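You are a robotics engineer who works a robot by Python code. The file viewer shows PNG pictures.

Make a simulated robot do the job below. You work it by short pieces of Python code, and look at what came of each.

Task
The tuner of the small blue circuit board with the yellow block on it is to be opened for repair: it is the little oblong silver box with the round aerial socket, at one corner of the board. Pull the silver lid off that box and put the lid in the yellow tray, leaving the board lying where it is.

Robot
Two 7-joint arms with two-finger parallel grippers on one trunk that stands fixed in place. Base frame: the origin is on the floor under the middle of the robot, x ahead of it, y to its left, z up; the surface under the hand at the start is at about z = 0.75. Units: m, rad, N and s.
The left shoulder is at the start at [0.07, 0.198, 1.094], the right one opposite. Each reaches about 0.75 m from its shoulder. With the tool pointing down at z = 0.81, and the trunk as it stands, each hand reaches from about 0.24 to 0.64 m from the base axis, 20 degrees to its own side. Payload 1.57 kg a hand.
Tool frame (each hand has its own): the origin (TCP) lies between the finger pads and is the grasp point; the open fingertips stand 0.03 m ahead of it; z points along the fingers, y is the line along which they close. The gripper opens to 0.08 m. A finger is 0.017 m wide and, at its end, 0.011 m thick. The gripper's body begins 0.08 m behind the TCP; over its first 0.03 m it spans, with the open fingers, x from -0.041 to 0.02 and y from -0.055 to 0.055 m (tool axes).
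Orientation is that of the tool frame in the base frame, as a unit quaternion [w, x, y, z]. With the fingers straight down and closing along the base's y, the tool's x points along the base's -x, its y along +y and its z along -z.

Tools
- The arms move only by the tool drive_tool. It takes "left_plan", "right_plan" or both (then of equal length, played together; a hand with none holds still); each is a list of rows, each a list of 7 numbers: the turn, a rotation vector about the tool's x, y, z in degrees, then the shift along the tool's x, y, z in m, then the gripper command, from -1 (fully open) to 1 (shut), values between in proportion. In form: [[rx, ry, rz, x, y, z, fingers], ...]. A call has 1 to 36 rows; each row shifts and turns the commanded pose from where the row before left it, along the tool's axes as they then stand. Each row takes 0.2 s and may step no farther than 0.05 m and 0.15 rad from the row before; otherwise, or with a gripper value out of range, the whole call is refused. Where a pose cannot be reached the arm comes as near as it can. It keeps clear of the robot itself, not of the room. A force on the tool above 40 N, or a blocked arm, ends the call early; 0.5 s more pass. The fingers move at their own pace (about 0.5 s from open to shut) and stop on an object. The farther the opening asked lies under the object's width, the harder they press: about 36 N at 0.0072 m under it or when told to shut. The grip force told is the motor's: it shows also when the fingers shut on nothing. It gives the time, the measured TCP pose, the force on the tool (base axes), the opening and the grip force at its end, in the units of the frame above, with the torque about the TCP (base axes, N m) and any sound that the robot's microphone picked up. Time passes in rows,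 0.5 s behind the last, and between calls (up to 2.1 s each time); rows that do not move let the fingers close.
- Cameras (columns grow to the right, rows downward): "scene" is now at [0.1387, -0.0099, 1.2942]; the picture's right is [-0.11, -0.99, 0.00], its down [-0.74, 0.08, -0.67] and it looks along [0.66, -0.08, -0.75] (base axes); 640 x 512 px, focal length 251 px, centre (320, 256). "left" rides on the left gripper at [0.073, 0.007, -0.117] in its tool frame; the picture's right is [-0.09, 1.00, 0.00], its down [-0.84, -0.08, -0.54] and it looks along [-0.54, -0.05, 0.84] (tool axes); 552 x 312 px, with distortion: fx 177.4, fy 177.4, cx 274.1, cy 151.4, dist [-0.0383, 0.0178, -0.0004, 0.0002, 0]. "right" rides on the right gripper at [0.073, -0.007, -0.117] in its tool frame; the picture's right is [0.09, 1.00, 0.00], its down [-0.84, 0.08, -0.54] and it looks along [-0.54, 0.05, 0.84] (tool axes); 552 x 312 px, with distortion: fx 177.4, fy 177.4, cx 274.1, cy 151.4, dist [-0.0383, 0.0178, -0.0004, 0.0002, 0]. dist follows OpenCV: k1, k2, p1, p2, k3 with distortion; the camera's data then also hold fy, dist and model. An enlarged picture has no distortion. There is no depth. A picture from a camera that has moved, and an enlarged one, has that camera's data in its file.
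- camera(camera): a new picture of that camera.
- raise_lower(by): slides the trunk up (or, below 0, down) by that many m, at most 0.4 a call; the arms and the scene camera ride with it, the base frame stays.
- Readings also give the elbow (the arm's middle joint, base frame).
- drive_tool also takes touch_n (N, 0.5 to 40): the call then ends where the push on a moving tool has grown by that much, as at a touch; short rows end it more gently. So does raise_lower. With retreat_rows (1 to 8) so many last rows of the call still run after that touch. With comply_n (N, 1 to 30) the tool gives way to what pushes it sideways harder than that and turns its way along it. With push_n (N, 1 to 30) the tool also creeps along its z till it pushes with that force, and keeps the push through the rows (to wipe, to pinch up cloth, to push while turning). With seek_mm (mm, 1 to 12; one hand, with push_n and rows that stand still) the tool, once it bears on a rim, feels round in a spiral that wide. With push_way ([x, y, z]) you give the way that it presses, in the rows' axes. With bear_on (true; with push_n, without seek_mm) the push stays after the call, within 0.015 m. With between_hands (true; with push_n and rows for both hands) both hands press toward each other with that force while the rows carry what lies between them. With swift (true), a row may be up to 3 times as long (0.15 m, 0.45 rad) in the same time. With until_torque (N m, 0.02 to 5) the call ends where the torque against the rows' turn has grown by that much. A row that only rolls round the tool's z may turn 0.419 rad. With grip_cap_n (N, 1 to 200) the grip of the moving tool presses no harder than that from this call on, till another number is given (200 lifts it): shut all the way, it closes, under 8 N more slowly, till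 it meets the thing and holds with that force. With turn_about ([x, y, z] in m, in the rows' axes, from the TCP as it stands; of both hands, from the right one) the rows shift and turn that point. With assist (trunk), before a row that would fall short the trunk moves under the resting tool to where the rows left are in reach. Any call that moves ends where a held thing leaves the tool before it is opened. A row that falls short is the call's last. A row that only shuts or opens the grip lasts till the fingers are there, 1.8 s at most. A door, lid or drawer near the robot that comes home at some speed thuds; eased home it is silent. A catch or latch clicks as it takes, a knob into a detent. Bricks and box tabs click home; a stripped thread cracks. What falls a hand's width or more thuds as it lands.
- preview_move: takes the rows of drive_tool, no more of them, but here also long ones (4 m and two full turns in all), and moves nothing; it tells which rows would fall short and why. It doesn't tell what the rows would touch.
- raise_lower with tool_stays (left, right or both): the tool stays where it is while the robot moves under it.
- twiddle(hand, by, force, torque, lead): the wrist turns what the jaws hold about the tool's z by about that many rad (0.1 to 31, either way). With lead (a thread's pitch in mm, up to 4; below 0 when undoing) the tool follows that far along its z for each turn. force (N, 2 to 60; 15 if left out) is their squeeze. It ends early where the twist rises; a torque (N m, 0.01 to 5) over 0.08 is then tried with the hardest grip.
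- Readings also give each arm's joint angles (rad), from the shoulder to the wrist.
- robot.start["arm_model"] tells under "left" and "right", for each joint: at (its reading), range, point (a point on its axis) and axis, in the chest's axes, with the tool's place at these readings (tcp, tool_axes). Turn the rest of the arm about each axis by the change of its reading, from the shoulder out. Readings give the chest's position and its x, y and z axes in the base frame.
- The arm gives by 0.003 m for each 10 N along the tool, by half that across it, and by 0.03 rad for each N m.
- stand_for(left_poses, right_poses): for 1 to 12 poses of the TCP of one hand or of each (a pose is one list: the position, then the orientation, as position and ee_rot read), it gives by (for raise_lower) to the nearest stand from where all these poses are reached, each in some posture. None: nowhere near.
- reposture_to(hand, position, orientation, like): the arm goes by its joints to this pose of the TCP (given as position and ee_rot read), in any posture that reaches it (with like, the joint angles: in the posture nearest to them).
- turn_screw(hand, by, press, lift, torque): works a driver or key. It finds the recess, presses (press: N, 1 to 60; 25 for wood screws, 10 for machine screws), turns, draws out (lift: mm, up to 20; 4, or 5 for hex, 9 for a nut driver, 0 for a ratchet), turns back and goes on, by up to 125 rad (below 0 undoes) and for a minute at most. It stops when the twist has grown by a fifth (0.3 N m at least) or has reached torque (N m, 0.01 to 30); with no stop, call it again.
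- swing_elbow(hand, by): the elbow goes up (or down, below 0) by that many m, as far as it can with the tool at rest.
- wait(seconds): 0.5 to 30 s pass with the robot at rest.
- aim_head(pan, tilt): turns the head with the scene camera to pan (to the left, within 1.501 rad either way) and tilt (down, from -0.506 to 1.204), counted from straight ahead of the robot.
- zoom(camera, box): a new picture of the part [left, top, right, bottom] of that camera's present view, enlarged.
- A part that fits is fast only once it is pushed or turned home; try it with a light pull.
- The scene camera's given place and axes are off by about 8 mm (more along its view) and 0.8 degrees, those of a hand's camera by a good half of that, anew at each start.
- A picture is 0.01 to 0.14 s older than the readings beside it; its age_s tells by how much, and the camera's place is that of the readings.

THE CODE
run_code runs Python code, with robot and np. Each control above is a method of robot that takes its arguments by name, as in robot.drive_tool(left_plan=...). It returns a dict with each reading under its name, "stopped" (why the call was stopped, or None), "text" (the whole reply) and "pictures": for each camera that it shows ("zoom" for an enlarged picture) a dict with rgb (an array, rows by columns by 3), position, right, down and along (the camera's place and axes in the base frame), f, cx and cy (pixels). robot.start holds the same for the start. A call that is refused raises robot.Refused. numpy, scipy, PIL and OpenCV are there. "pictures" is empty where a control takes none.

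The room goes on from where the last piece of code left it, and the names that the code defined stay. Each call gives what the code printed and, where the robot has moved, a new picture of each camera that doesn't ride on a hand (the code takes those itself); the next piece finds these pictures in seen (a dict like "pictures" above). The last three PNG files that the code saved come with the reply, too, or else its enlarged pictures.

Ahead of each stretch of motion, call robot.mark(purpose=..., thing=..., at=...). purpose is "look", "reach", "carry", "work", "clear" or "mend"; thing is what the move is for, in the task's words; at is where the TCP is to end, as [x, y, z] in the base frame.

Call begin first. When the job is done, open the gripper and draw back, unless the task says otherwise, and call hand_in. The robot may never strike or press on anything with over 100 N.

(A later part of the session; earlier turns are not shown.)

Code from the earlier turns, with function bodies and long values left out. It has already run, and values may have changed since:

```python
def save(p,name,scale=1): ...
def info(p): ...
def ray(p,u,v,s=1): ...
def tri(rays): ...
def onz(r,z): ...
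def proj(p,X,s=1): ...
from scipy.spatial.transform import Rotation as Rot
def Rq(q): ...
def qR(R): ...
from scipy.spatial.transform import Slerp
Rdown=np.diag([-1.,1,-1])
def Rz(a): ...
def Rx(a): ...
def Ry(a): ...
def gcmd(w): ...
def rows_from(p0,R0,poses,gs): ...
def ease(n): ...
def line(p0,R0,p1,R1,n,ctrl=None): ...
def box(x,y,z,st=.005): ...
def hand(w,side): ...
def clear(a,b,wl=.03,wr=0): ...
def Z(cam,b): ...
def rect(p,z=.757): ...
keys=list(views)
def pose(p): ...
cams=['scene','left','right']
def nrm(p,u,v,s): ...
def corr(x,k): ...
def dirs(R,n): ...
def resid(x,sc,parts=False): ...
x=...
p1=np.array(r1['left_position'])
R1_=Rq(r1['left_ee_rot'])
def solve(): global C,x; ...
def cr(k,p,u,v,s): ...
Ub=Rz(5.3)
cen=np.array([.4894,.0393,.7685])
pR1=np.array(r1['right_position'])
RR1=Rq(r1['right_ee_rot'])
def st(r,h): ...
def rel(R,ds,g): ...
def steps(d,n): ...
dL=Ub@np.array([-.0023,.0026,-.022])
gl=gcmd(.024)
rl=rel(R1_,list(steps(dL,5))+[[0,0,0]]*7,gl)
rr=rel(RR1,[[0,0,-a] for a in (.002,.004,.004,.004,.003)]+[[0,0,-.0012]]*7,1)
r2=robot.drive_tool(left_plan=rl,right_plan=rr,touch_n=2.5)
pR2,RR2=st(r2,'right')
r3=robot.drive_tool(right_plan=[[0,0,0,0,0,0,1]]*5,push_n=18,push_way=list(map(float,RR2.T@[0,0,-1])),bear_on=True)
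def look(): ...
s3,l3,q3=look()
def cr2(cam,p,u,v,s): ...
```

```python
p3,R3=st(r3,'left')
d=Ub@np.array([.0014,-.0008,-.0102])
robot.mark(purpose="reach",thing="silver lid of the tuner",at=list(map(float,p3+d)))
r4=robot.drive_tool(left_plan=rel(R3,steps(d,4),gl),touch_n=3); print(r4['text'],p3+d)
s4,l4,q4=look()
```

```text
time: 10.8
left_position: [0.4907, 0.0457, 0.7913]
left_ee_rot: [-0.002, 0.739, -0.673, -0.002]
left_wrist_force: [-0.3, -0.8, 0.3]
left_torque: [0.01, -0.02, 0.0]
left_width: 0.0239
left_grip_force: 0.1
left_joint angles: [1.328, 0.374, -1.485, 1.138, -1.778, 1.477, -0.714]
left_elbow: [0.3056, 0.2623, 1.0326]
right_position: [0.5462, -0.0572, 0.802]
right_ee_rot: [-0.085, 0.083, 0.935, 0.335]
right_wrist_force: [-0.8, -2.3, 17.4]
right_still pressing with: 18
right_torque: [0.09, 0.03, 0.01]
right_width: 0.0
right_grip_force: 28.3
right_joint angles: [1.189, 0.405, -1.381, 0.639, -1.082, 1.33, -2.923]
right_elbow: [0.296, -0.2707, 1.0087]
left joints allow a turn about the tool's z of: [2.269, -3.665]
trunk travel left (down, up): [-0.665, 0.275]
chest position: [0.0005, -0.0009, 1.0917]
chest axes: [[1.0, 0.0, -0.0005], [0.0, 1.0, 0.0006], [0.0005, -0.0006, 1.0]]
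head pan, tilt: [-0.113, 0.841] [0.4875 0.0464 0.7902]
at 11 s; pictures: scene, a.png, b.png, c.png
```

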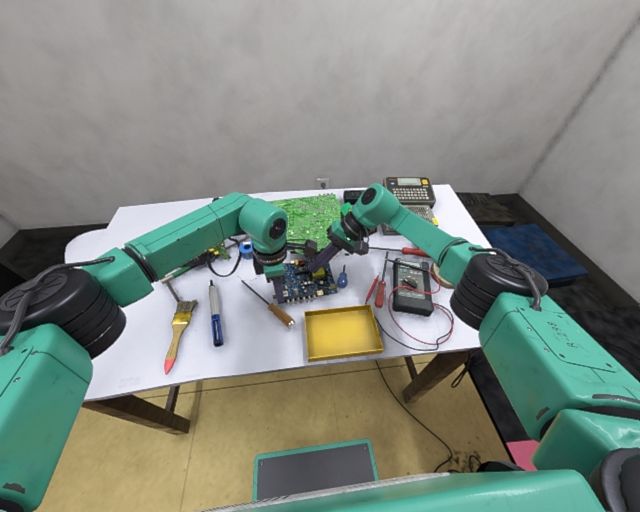

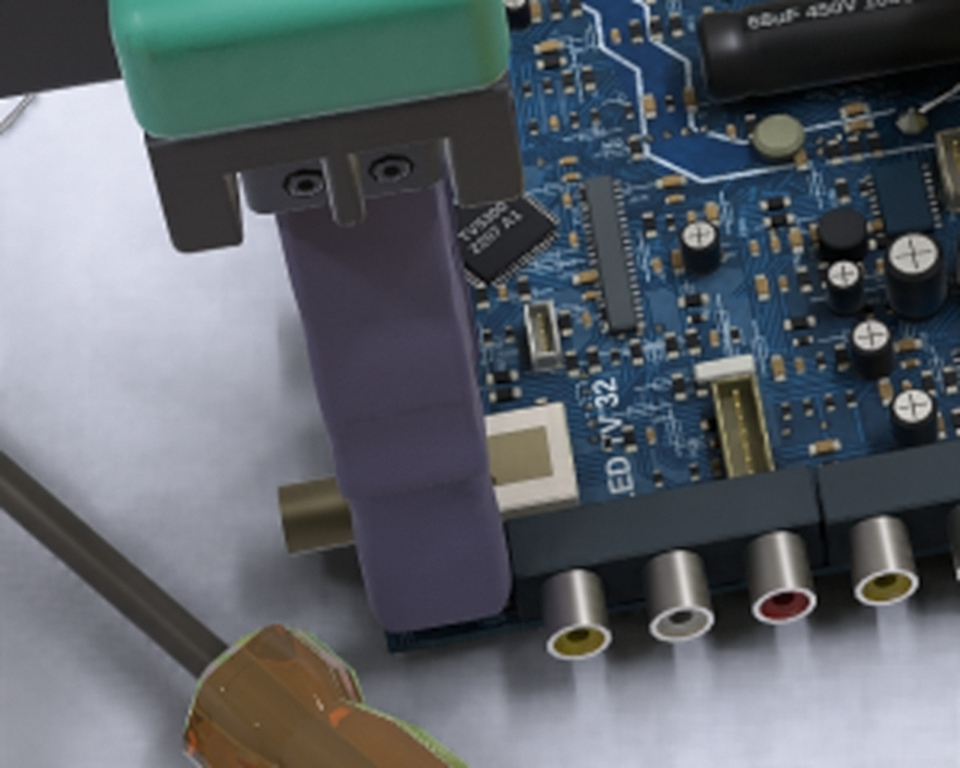

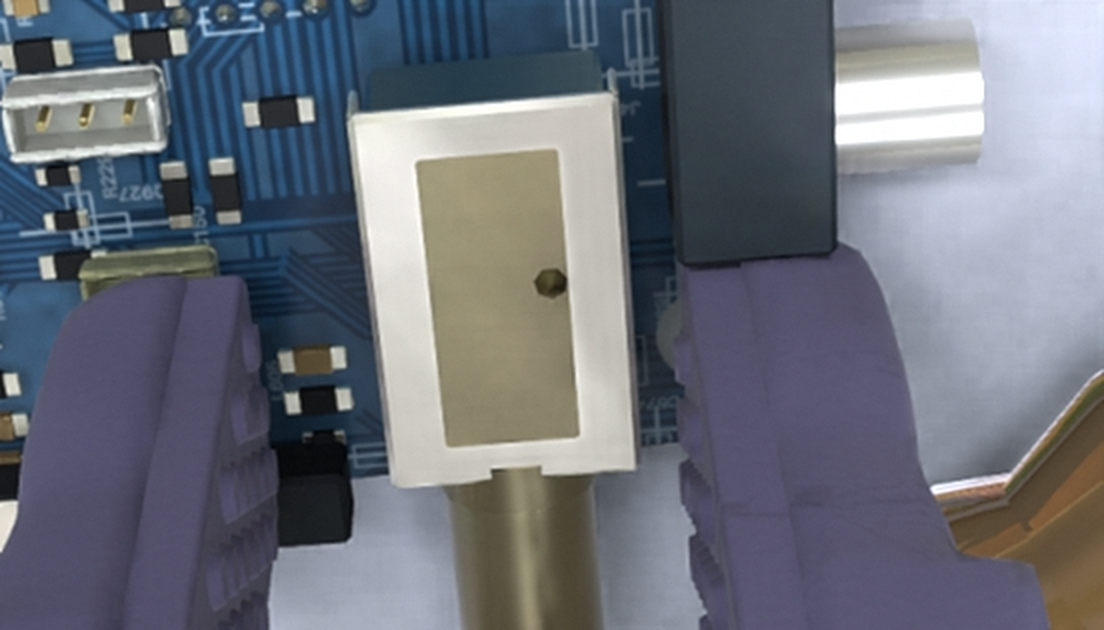

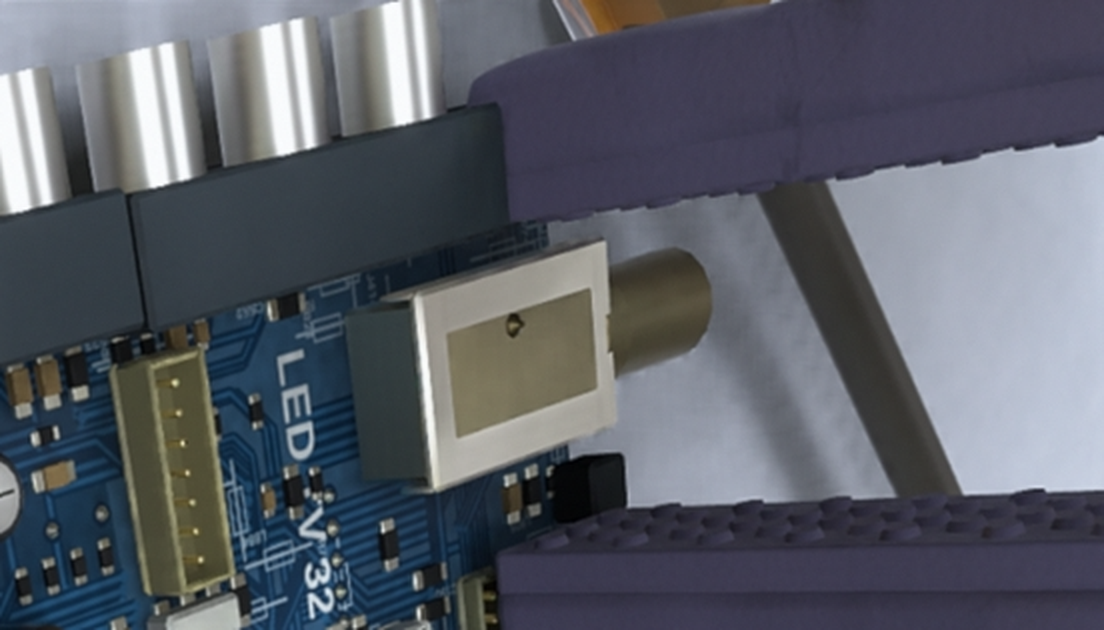

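```python
for k,a,b in [('dot',(550,283),(514,325)),('lab1',(416,161),(457,437)),('lab2',(557,149),(447,334)),('lab3',(579,436),(590,289)),('lab4',(446,447),(598,388)),('rcaFL',(682,265),(510,226)),('fF',(245,278),(498,552))]:
    X,e=tri([cr2('left',l4,*a,2),cr2('right',q4,*b,2)]); print(k,X,Ub.T@(X-cen),np.array(e))
```

```text
dot [0.4867 0.0376 0.7685] [-0.0029 -0.0015 -0.    ] [0.0006 0.0006]
lab1 [0.4942 0.0303 0.7684] [ 0.004  -0.0094 -0.0001] [0.0006 0.0006]
lab2 [0.4865 0.0295 0.7684] [-0.0038 -0.0095 -0.0001] [0.0006 0.0006]
lab3 [0.4848 0.0475 0.7684] [-0.0039  0.0086 -0.0001] [0.0006 0.0006]
lab4 [0.4925 0.0483 0.7685] [0.0039 0.0087 0.    ] [0.0006 0.0006]
rcaFL [0.4794 0.0357 0.7699] [-0.0103 -0.0027  0.0014] [0.0006 0.0006]
fF [0.5042 0.0393 0.7647] [ 0.0148 -0.0014 -0.0038] [0.0006 0.0006]
at 11 s; pictures: none, as the robot has not moved
```

```python
p4,R4=st(r4,'left')
d=Ub@np.array([-.0018,.0003,.0002])
robot.mark(purpose="reach",thing="silver lid of the tuner",at=list(map(float,p4+d)))
r5=robot.drive_tool(left_plan=rel(R4,steps(d,2),gcmd(.0195)),grip_cap_n=13); print(r5['text'],p4+d)
s5,l5,q5=look()
```

```text
time: 11.5
left_position: [0.488, 0.0476, 0.7918]
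left_ee_rot: [-0.002, 0.739, -0.673, -0.002]
left_wrist_force: [-0.3, -0.3, -1.0]
left_torque: [0.01, 0.04, -0.01]
left_width: 0.0208
left_grip_force: 0.1
left_joint angles: [1.328, 0.382, -1.485, 1.154, -1.778, 1.477, -0.707]
left_elbow: [0.3056, 0.2659, 1.0347]
right_position: [0.5462, -0.0572, 0.802]
right_ee_rot: [-0.085, 0.083, 0.935, 0.335]
right_wrist_force: [-0.6, -2.5, 17.0]
right_still pressing with: 18
right_torque: [0.08, 0.01, -0.03]
right_width: 0.0
right_grip_force: 28.3
right_joint angles: [1.189, 0.405, -1.381, 0.639, -1.082, 1.33, -2.923]
right_elbow: [0.296, -0.2707, 1.0087]
left joints allow a turn about the tool's z of: [2.269, -3.665]
trunk travel left (down, up): [-0.665, 0.275]
chest position: [0.0005, -0.0008, 1.0917]
chest axes: [[1.0, 0.0, -0.0005], [0.0, 1.0, 0.0006], [0.0005, -0.0006, 1.0]]
head pan, tilt: [-0.113, 0.841] [0.4889 0.0458 0.7915]
at 12 s; pictures: scene, a.png, b.png, c.png
```

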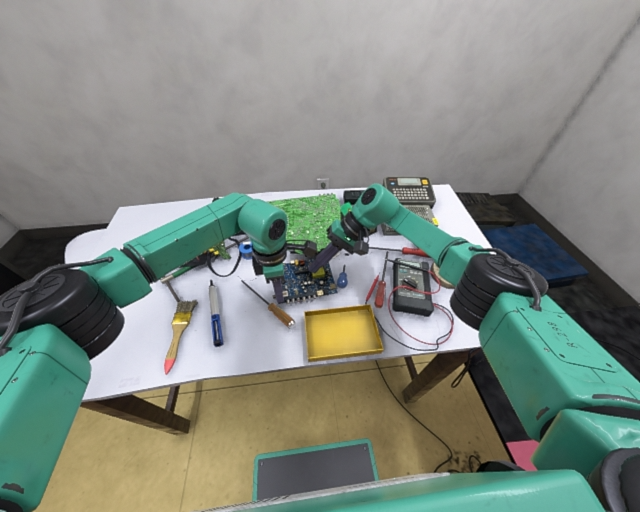

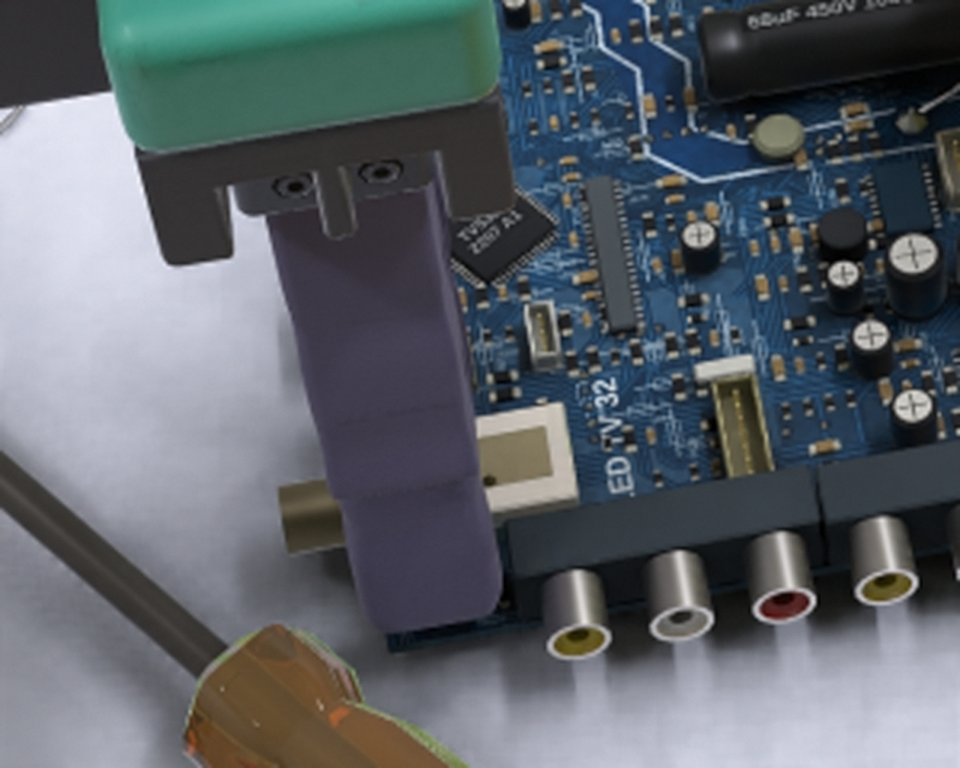

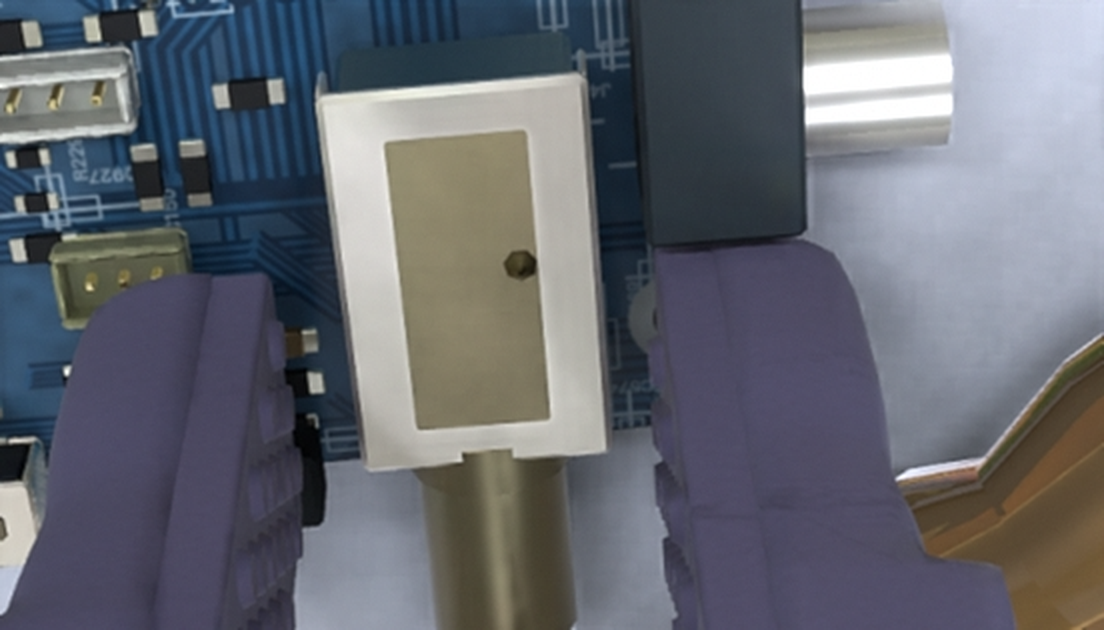

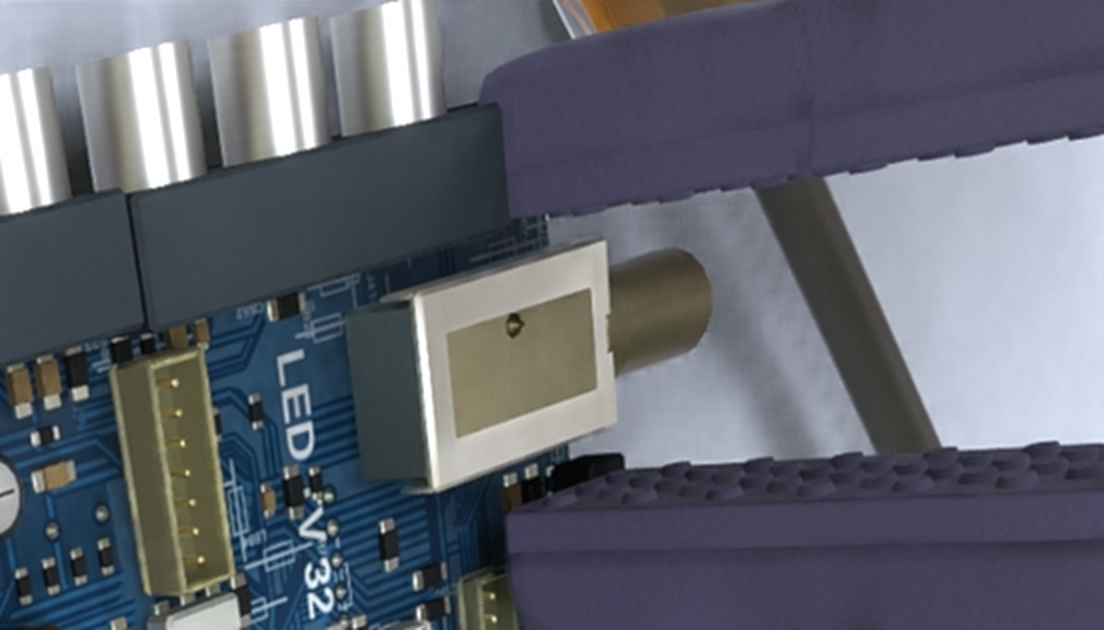

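```python
r6=robot.drive_tool(left_plan=[[0,0,0,0,0,0,1]],grip_cap_n=13); print(r6['text'])
s6,l6,q6=look()
```

```text
time: 12.5
left_position: [0.4866, 0.0467, 0.792]
left_ee_rot: [-0.003, 0.739, -0.674, -0.003]
left_wrist_force: [0.9, 0.3, 0.0]
left_mean force: [-0.12, -0.09, -0.09]
left_torque: [0.01, 0.01, -0.02]
left_width: 0.0148
left_grip_force: 10.6
left_joint angles: [1.328, 0.382, -1.487, 1.159, -1.78, 1.478, -0.702]
left_elbow: [0.3056, 0.2659, 1.0347]
right_position: [0.5462, -0.0572, 0.802]
right_ee_rot: [-0.085, 0.083, 0.935, 0.335]
right_wrist_force: [-1.5, -3.0, 16.9]
right_mean force: [-0.92, -3.18, 17.39]
right_still pressing with: 18
right_torque: [0.11, -0.01, 0.04]
right_width: 0.0
right_grip_force: 27.2
right_joint angles: [1.189, 0.405, -1.381, 0.639, -1.082, 1.33, -2.923]
right_elbow: [0.296, -0.2707, 1.0087]
left joints allow a turn about the tool's z of: [2.269, -3.665]
trunk travel left (down, up): [-0.665, 0.275]
chest position: [0.0005, -0.0009, 1.0917]
chest axes: [[1.0, 0.0, -0.0005], [0.0, 1.0, 0.0006], [0.0005, -0.0006, 1.0]]
head pan, tilt: [-0.113, 0.841]
heard: pop
at 13 s; pictures: scene, a.png, b.png, c.png
```

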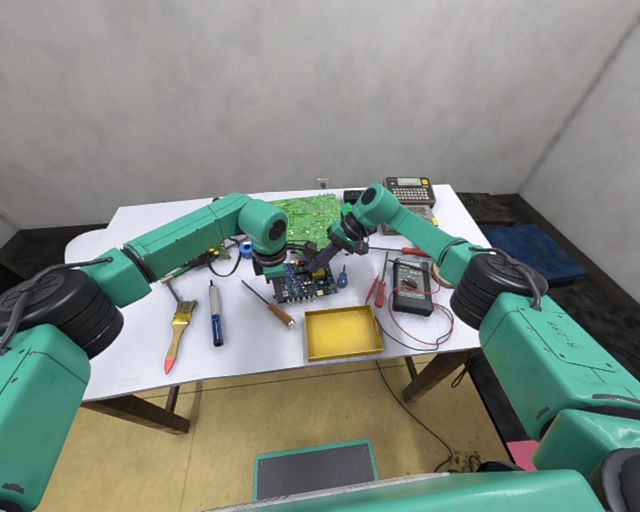

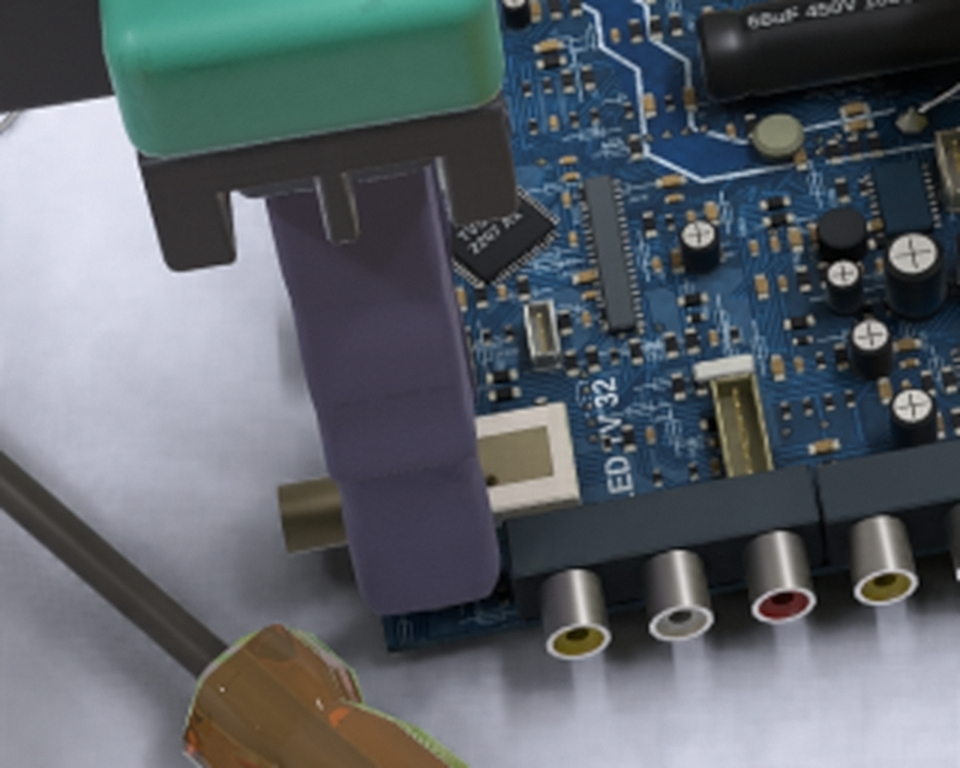

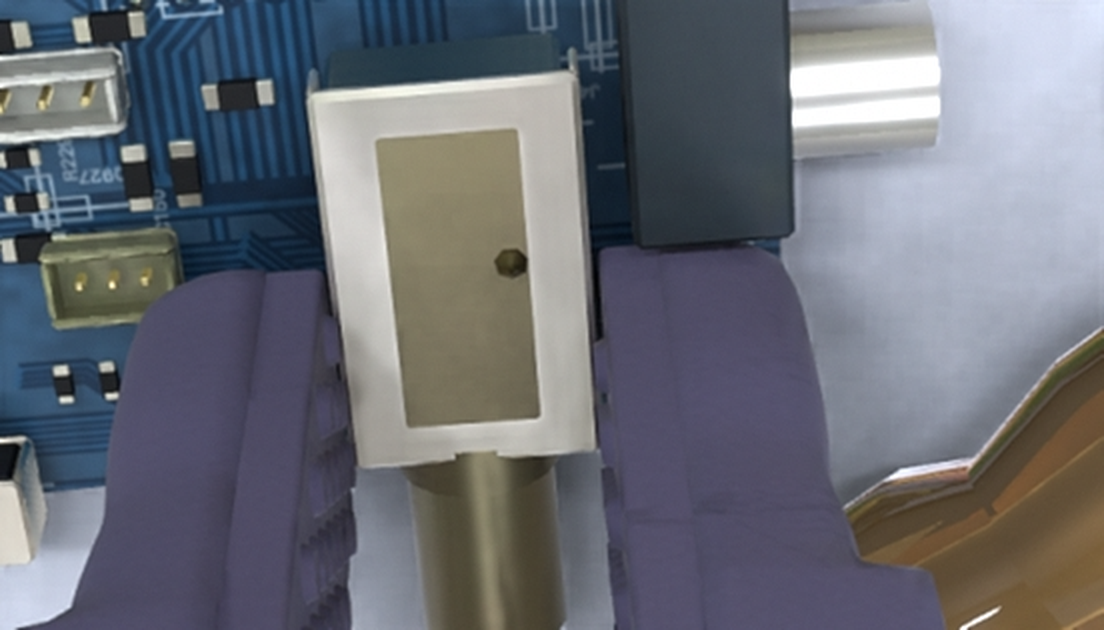

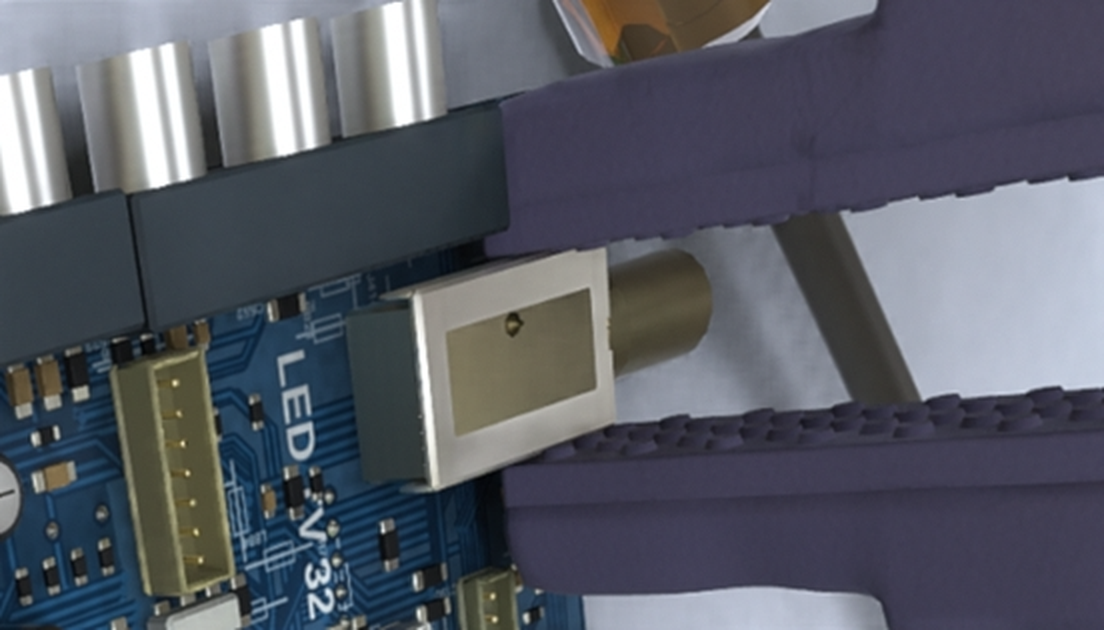

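```python
p6,R6=st(r6,'left')
robot.mark(purpose="work",thing="silver lid, pulled off the tuner",at=list(map(float,p6+[0,0,.018])))
r7=robot.drive_tool(left_plan=rel(R6,[[0,0,a] for a in (.001,.0015,.002,.0025,.003,.004,.004)],1),touch_n=7); print(r7['text'])
s7,l7,q7=look()
```

```text
time: 14.3
left_position: [0.4867, 0.0454, 0.81]
left_ee_rot: [-0.004, 0.739, -0.674, -0.002]
left_wrist_force: [0.4, -0.3, 0.2]
left_torque: [-0.04, 0.0, -0.02]
left_width: 0.0148
left_grip_force: 10.2
left_joint angles: [1.356, 0.391, -1.475, 1.18, -1.766, 1.511, -0.691]
left_elbow: [0.3106, 0.2676, 1.0428]
right_position: [0.5462, -0.0572, 0.802]
right_ee_rot: [-0.085, 0.083, 0.935, 0.335]
right_wrist_force: [-1.1, -3.5, 17.4]
right_still pressing with: 18
right_torque: [0.11, -0.01, 0.0]
right_width: 0.0
right_grip_force: 27.6
right_joint angles: [1.189, 0.405, -1.381, 0.639, -1.082, 1.33, -2.923]
right_elbow: [0.296, -0.2707, 1.0087]
left joints allow a turn about the tool's z of: [2.269, -3.665]
trunk travel left (down, up): [-0.665, 0.275]
chest position: [0.0005, -0.0008, 1.0917]
chest axes: [[1.0, 0.0, -0.0005], [0.0, 1.0, 0.0006], [0.0005, -0.0006, 1.0]]
head pan, tilt: [-0.113, 0.841]
at 14 s; pictures: scene, a.png, b.png, c.png
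```

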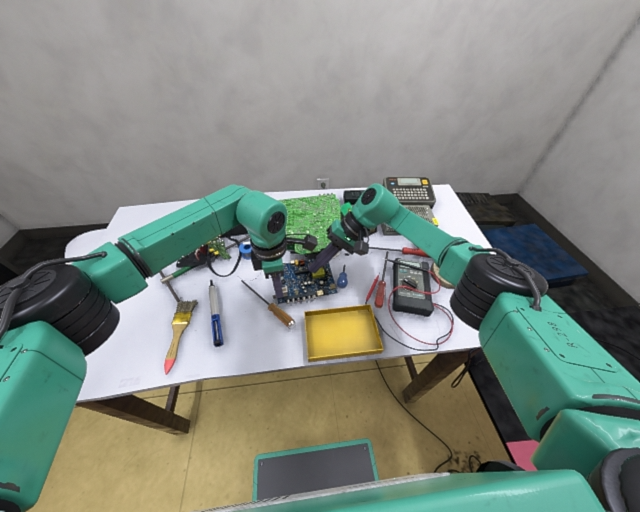

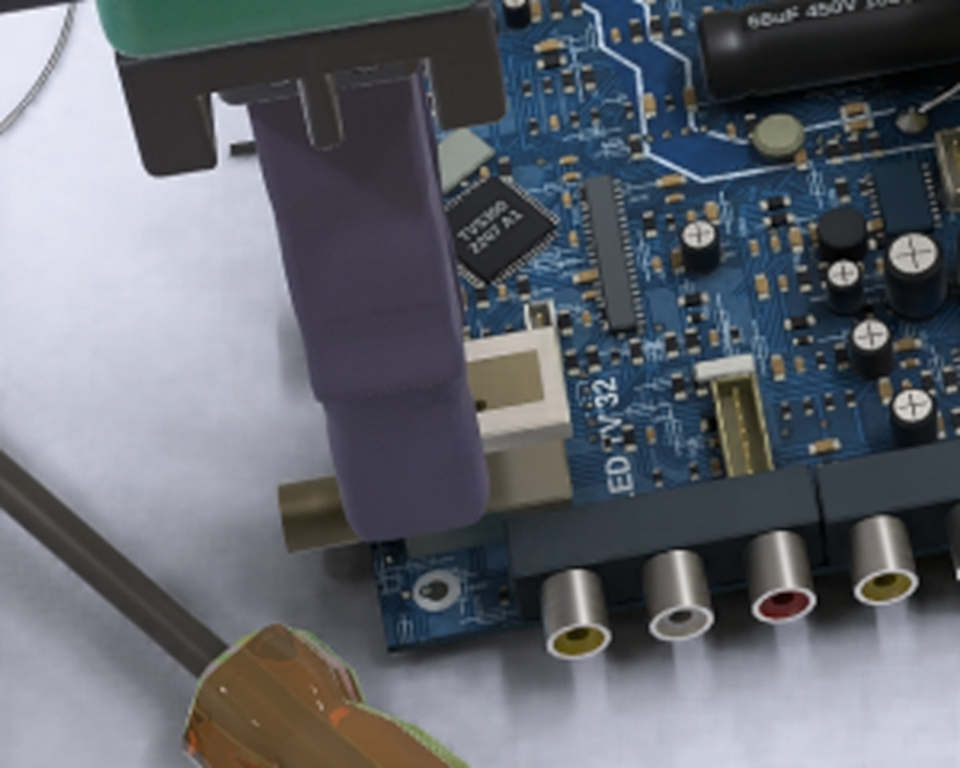

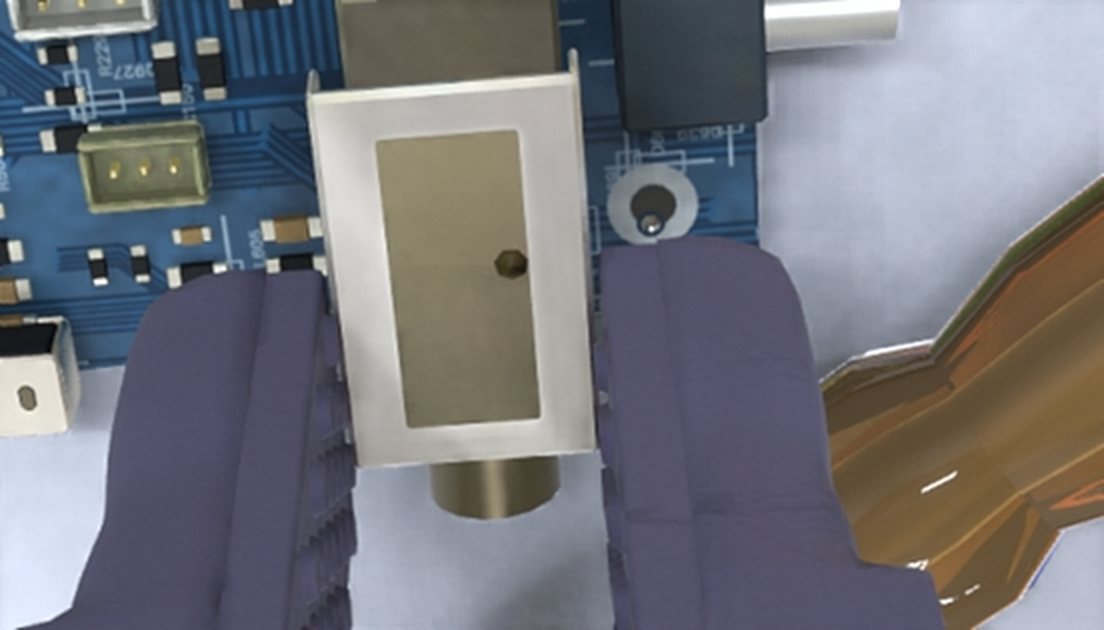

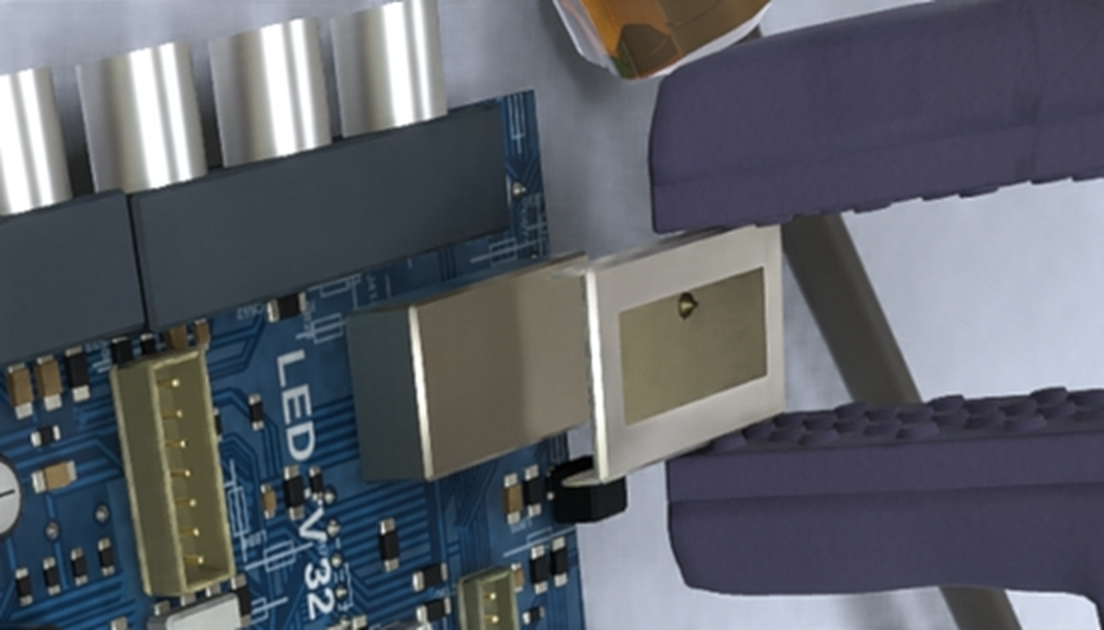

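```python
p7,R7=st(r7,'left');pR7,RR7=st(r7,'right')
def bez(ps,ss):
    ps=np.array(ps);return [(1-s)**3*ps[0]+3*s*(1-s)**2*ps[1]+3*s*s*(1-s)*ps[2]+s**3*ps[3] for s in ss]
n=15
tgt=np.array([.378,-.062,.795])
pl=[(p,R7) for p in bez([p7,p7+[-.02,0,.05],tgt+[0,0,.085],tgt],ease(n))]
Rend=Rx(15)@Rz(-10)@Rdown; sl=Slerp([0,1],Rot.from_matrix([RR7,Rend]))
ss=np.r_[ease(12),[1]*3]
endR=np.array([.50,-.26,.94])
pr=[(p,sl(min(1,s*s)).as_matrix()) for p,s in zip(bez([pR7,pR7+[0,0,.06],endR+[.03,.1,-.02],endR],ss),ss)]
print([round(float(clear(a,b,.015)[0]),3) for a,b in zip(pl,pr)]); print(np.array([p for p,_ in pl])); print(np.array([p for p,_ in pr[:4]]))
rl=rows_from(p7,R7,pl,[1]*n); rr=rows_from(pR7,RR7,pr,np.r_[[1]*4,np.linspace(.75,-1,8),[-1]*3])
print(robot.preview_move(left_plan=rl+[[0,0,0,0,0,.018,1]],right_plan=rr+[[0]*6+[-1]])['text'])
```

```text
[0.04, 0.041, 0.042, 0.046, 0.052, 0.06, 0.069, 0.08, 0.09, 0.1, 0.109, 0.114, 0.114, 0.114, 0.114]
[[ 0.4859  0.0453  0.8119]
 [ 0.4833  0.0447  0.8171]
 [ 0.4784  0.0422  0.8245]
 [ 0.4707  0.0366  0.8331]
 [ 0.46    0.0275  0.8415]
 [ 0.4469  0.0148  0.8484]
 [ 0.4323 -0.0003  0.8524]
 [ 0.4176 -0.0163  0.8528]
 [ 0.4041 -0.0314  0.849 ]
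 [ 0.3931 -0.0441  0.8412]
 [ 0.3853 -0.0532  0.8304]
 [ 0.3807 -0.0588  0.8182]
 [ 0.3786 -0.0613  0.8067]
 [ 0.378  -0.0619  0.7982]
 [ 0.378  -0.062   0.795 ]]
[[ 0.5462 -0.0573  0.8055]
 [ 0.5459 -0.0588  0.8153]
 [ 0.545  -0.0643  0.8298]
 [ 0.543  -0.0761  0.8476]]
every row is in reach
at 14 s; pictures: scene
```

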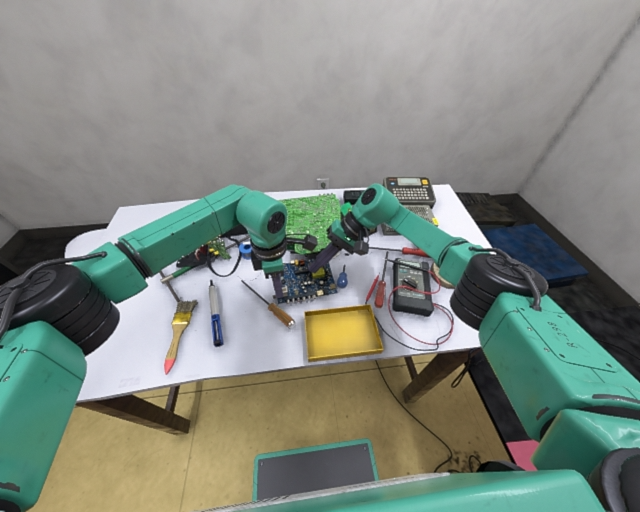

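```python
robot.mark(purpose="carry",thing="silver lid, to the yellow tray",at=[.378,-.062,.783])
r8=robot.drive_tool(left_plan=rl,right_plan=rr); print(r8['text'])
l8=robot.camera(camera="left")['pictures']['left']; save(l8,'l.png',2)
q8=robot.camera(camera="right")['pictures']['right']; save(q8,'r.png',2)
```

```text
time: 18.3
left_position: [0.3791, -0.0606, 0.7949]
left_ee_rot: [-0.001, 0.739, -0.673, -0.002]
left_wrist_force: [0.2, -0.5, 0.6]
left_torque: [0.0, 0.02, -0.05]
left_width: 0.0148
left_grip_force: 11.1
left_joint angles: [1.314, 0.194, -1.539, 1.435, -1.822, 1.52, -0.236]
left_elbow: [0.314, 0.2206, 1.0288]
right_position: [0.5016, -0.2583, 0.9341]
right_ee_rot: [-0.013, 0.086, 0.988, 0.129]
right_wrist_force: [-0.8, 0.1, 0.1]
right_torque: [0.02, 0.01, 0.01]
right_width: 0.08
right_grip_force: 0.0
right_joint angles: [1.531, 0.997, -1.388, 1.199, -1.393, 1.649, -2.747]
right_elbow: [0.2294, -0.3923, 1.0892]
left joints allow a turn about the tool's z of: [2.793, -3.316]
right joints allow a turn about the tool's z of: [5.76, -0.175]
trunk travel left (down, up): [-0.665, 0.275]
chest position: [0.0036, -0.0008, 1.0911]
chest axes: [[1.0, 0.0, -0.003], [0.0, 1.0, 0.0011], [0.003, -0.0011, 1.0]]
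head pan, tilt: [-0.113, 0.841]
at 18 s; pictures: scene, l.png, r.png
```

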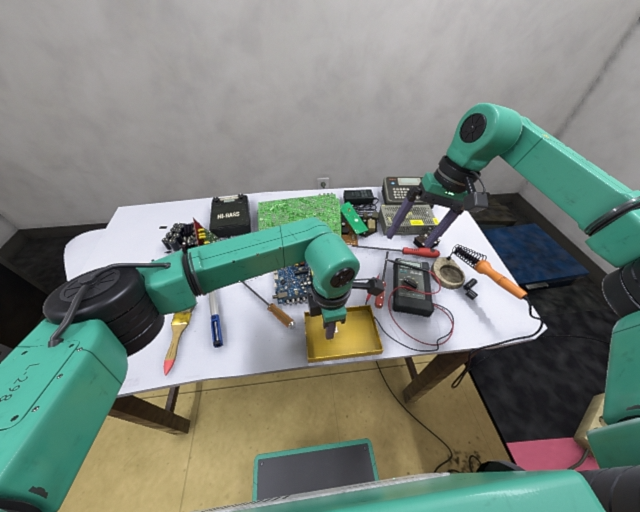

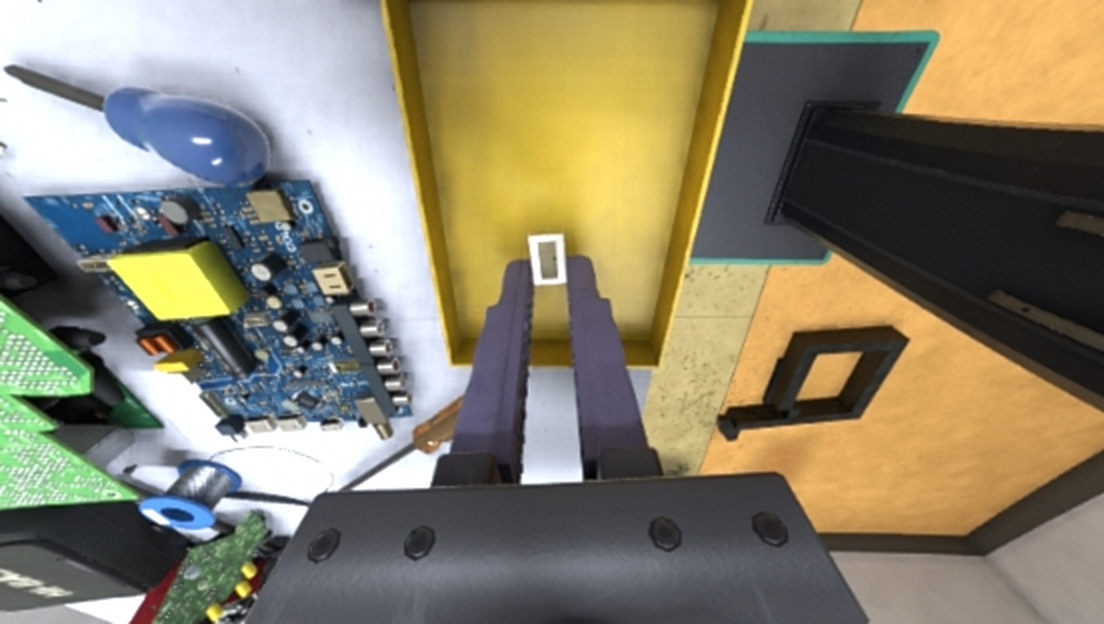

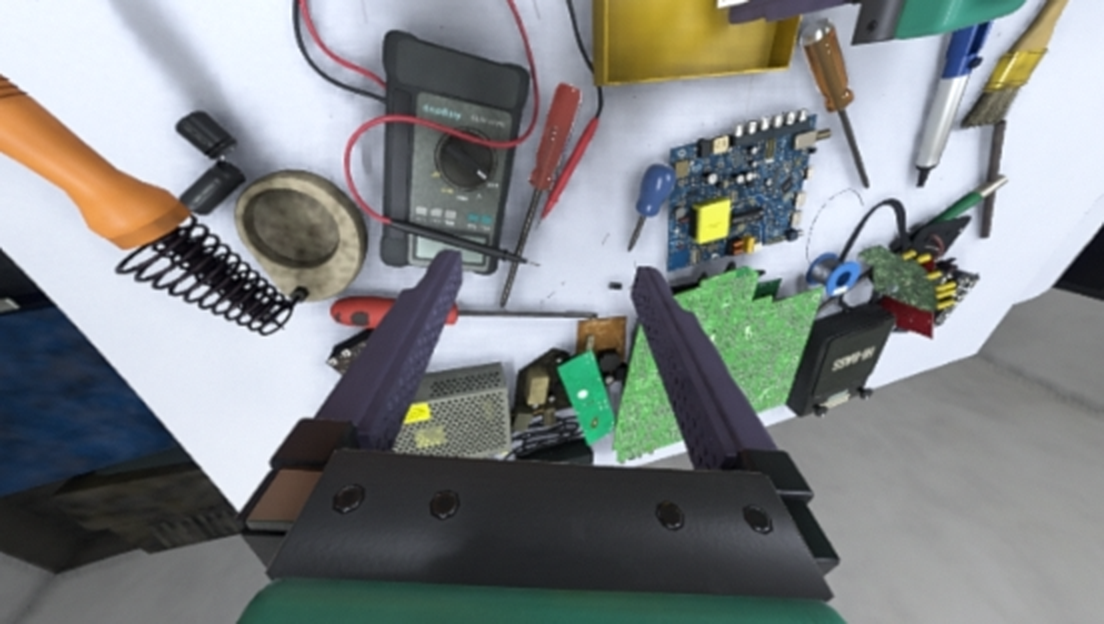

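```python
p8,R8=st(r8,'left')
r9=robot.drive_tool(left_plan=rel(R8,[[0,0,-a] for a in [.003,.003,.002]+[.0014]*9],1),touch_n=2); print(r9['text'])
save(Z('left',[230,100,330,160]),'l.png',2)
```

```text
time: 20.4
left_position: [0.3777, -0.0622, 0.7818]
left_ee_rot: [-0.001, 0.739, -0.673, -0.002]
left_wrist_force: [-0.1, -0.1, 1.8]
left_torque: [-0.03, -0.01, 0.02]
left_width: 0.0148
left_grip_force: 10.4
left_joint angles: [1.293, 0.187, -1.555, 1.415, -1.838, 1.494, -0.241]
left_elbow: [0.3093, 0.2169, 1.0233]
right_position: [0.5014, -0.2584, 0.9341]
right_ee_rot: [-0.013, 0.086, 0.988, 0.129]
right_wrist_force: [0.5, 0.3, -0.3]
right_torque: [-0.01, 0.02, 0.0]
right_width: 0.08
right_grip_force: 0.1
right_joint angles: [1.531, 0.997, -1.388, 1.199, -1.393, 1.649, -2.747]
right_elbow: [0.2294, -0.3923, 1.0892]
left joints allow a turn about the tool's z of: [2.618, -3.316]
trunk travel left (down, up): [-0.665, 0.275]
chest position: [0.0034, -0.001, 1.0911]
chest axes: [[1.0, 0.0, -0.0028], [0.0, 1.0, 0.0012], [0.0028, -0.0012, 1.0]]
head pan, tilt: [-0.113, 0.841]
stopped in row 8 (left hand): the force on the tool changed by as much as was asked; the commanded pose now lies on the row's line, as far along as the tool got
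at 21 s; pictures: scene, l.png
```

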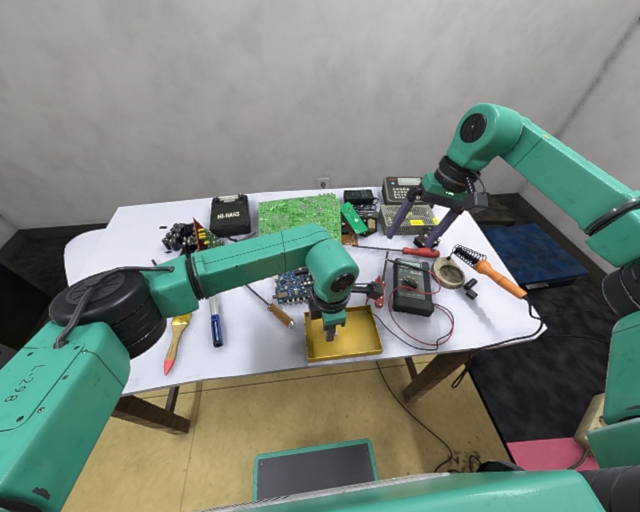

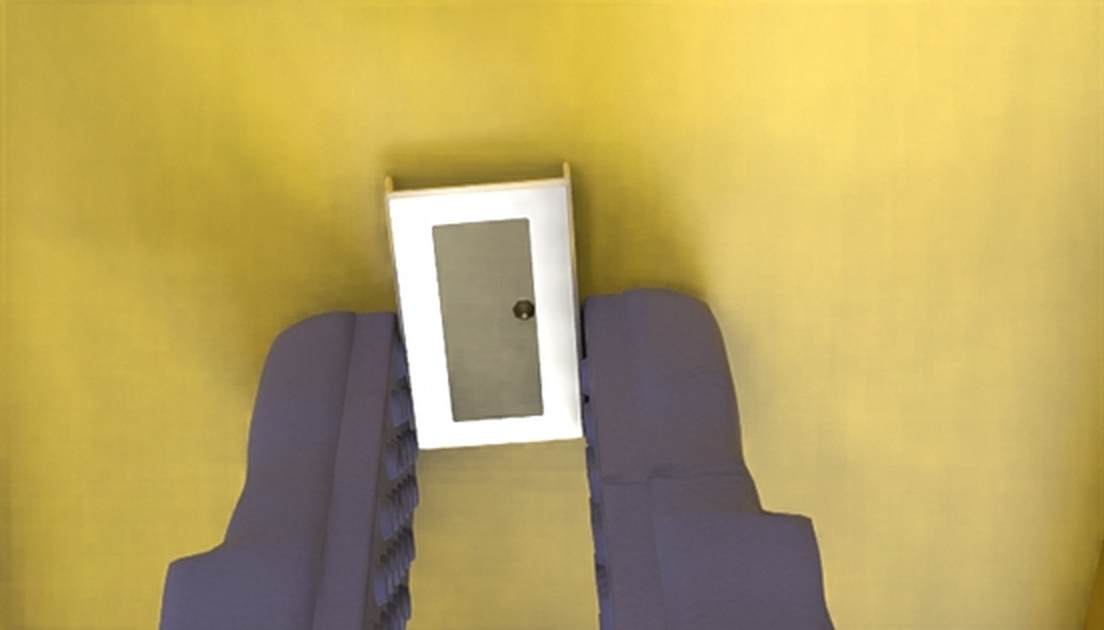

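```python
p9,R9=st(r9,'left')
endL=np.array([.41,.16,.93])
pl=[(p9,R9)]*2+[(p,R9) for p in bez([p9,p9+[0,0,.11],endL+[-.015,-.12,0],endL],ease(13))]
g=np.r_[[gcmd(.028)]*6,np.linspace(gcmd(.036),-1,6),[-1]*3]
rl=rows_from(p9,R9,pl,g)
t=robot.preview_move(left_plan=rl)['text']; print(t)
if 'every row' in t:
    robot.mark(purpose="clear",thing="silver lid in the yellow tray",at=list(map(float,endL)))
    r10=robot.drive_tool(left_plan=rl); print(r10['text'])
    save(Z('scene',[255,235,395,375]),'a.png'); save(Z('scene',[265,245,345,315]),'b.png')
```

```text
every row is in reach
time: 25.4
left_position: [0.4112, 0.1624, 0.932]
left_ee_rot: [0.0, 0.739, -0.673, -0.002]
left_wrist_force: [-0.1, 0.6, 0.6]
left_torque: [0.0, -0.02, 0.0]
left_width: 0.0795
left_grip_force: 0.0
left_joint angles: [1.489, 0.944, -1.304, 1.766, -1.581, 1.777, -0.663]
left_elbow: [0.2354, 0.3852, 1.0864]
right_position: [0.5019, -0.2578, 0.9341]
right_ee_rot: [-0.013, 0.086, 0.988, 0.128]
right_wrist_force: [-0.7, -0.6, 0.7]
right_torque: [0.0, 0.01, -0.05]
right_width: 0.08
right_grip_force: 0.1
right_joint angles: [1.531, 0.997, -1.388, 1.197, -1.393, 1.648, -2.749]
right_elbow: [0.2294, -0.3923, 1.0892]
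left joints allow a turn about the tool's z of: [2.269, -3.665]
trunk travel left (down, up): [-0.665, 0.275]
chest position: [0.0036, -0.001, 1.0908]
chest axes: [[1.0, 0.0, -0.0028], [0.0, 1.0, 0.0003], [0.0028, -0.0003, 1.0]]
head pan, tilt: [-0.113, 0.841]
at 25 s; pictures: scene, a.png, b.png
```

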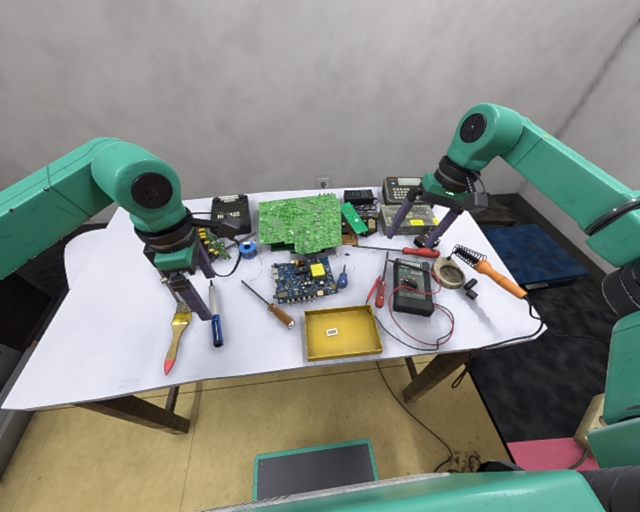

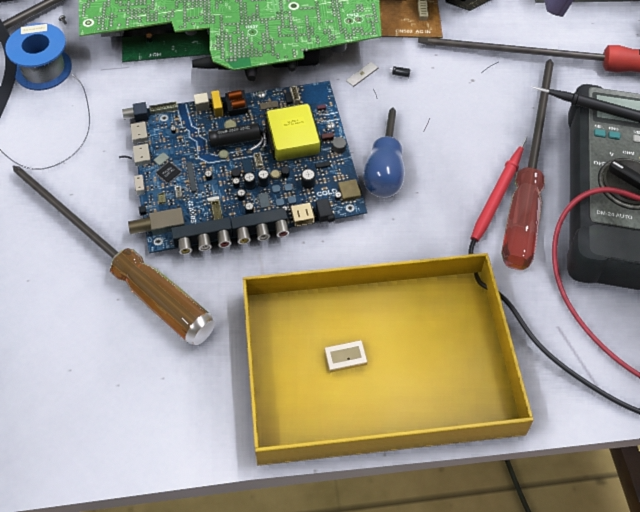

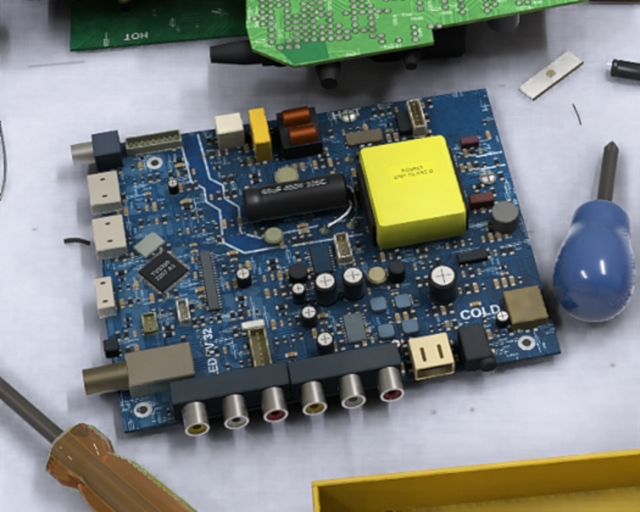

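Request:
hand_in()

```text
Handed in.
```

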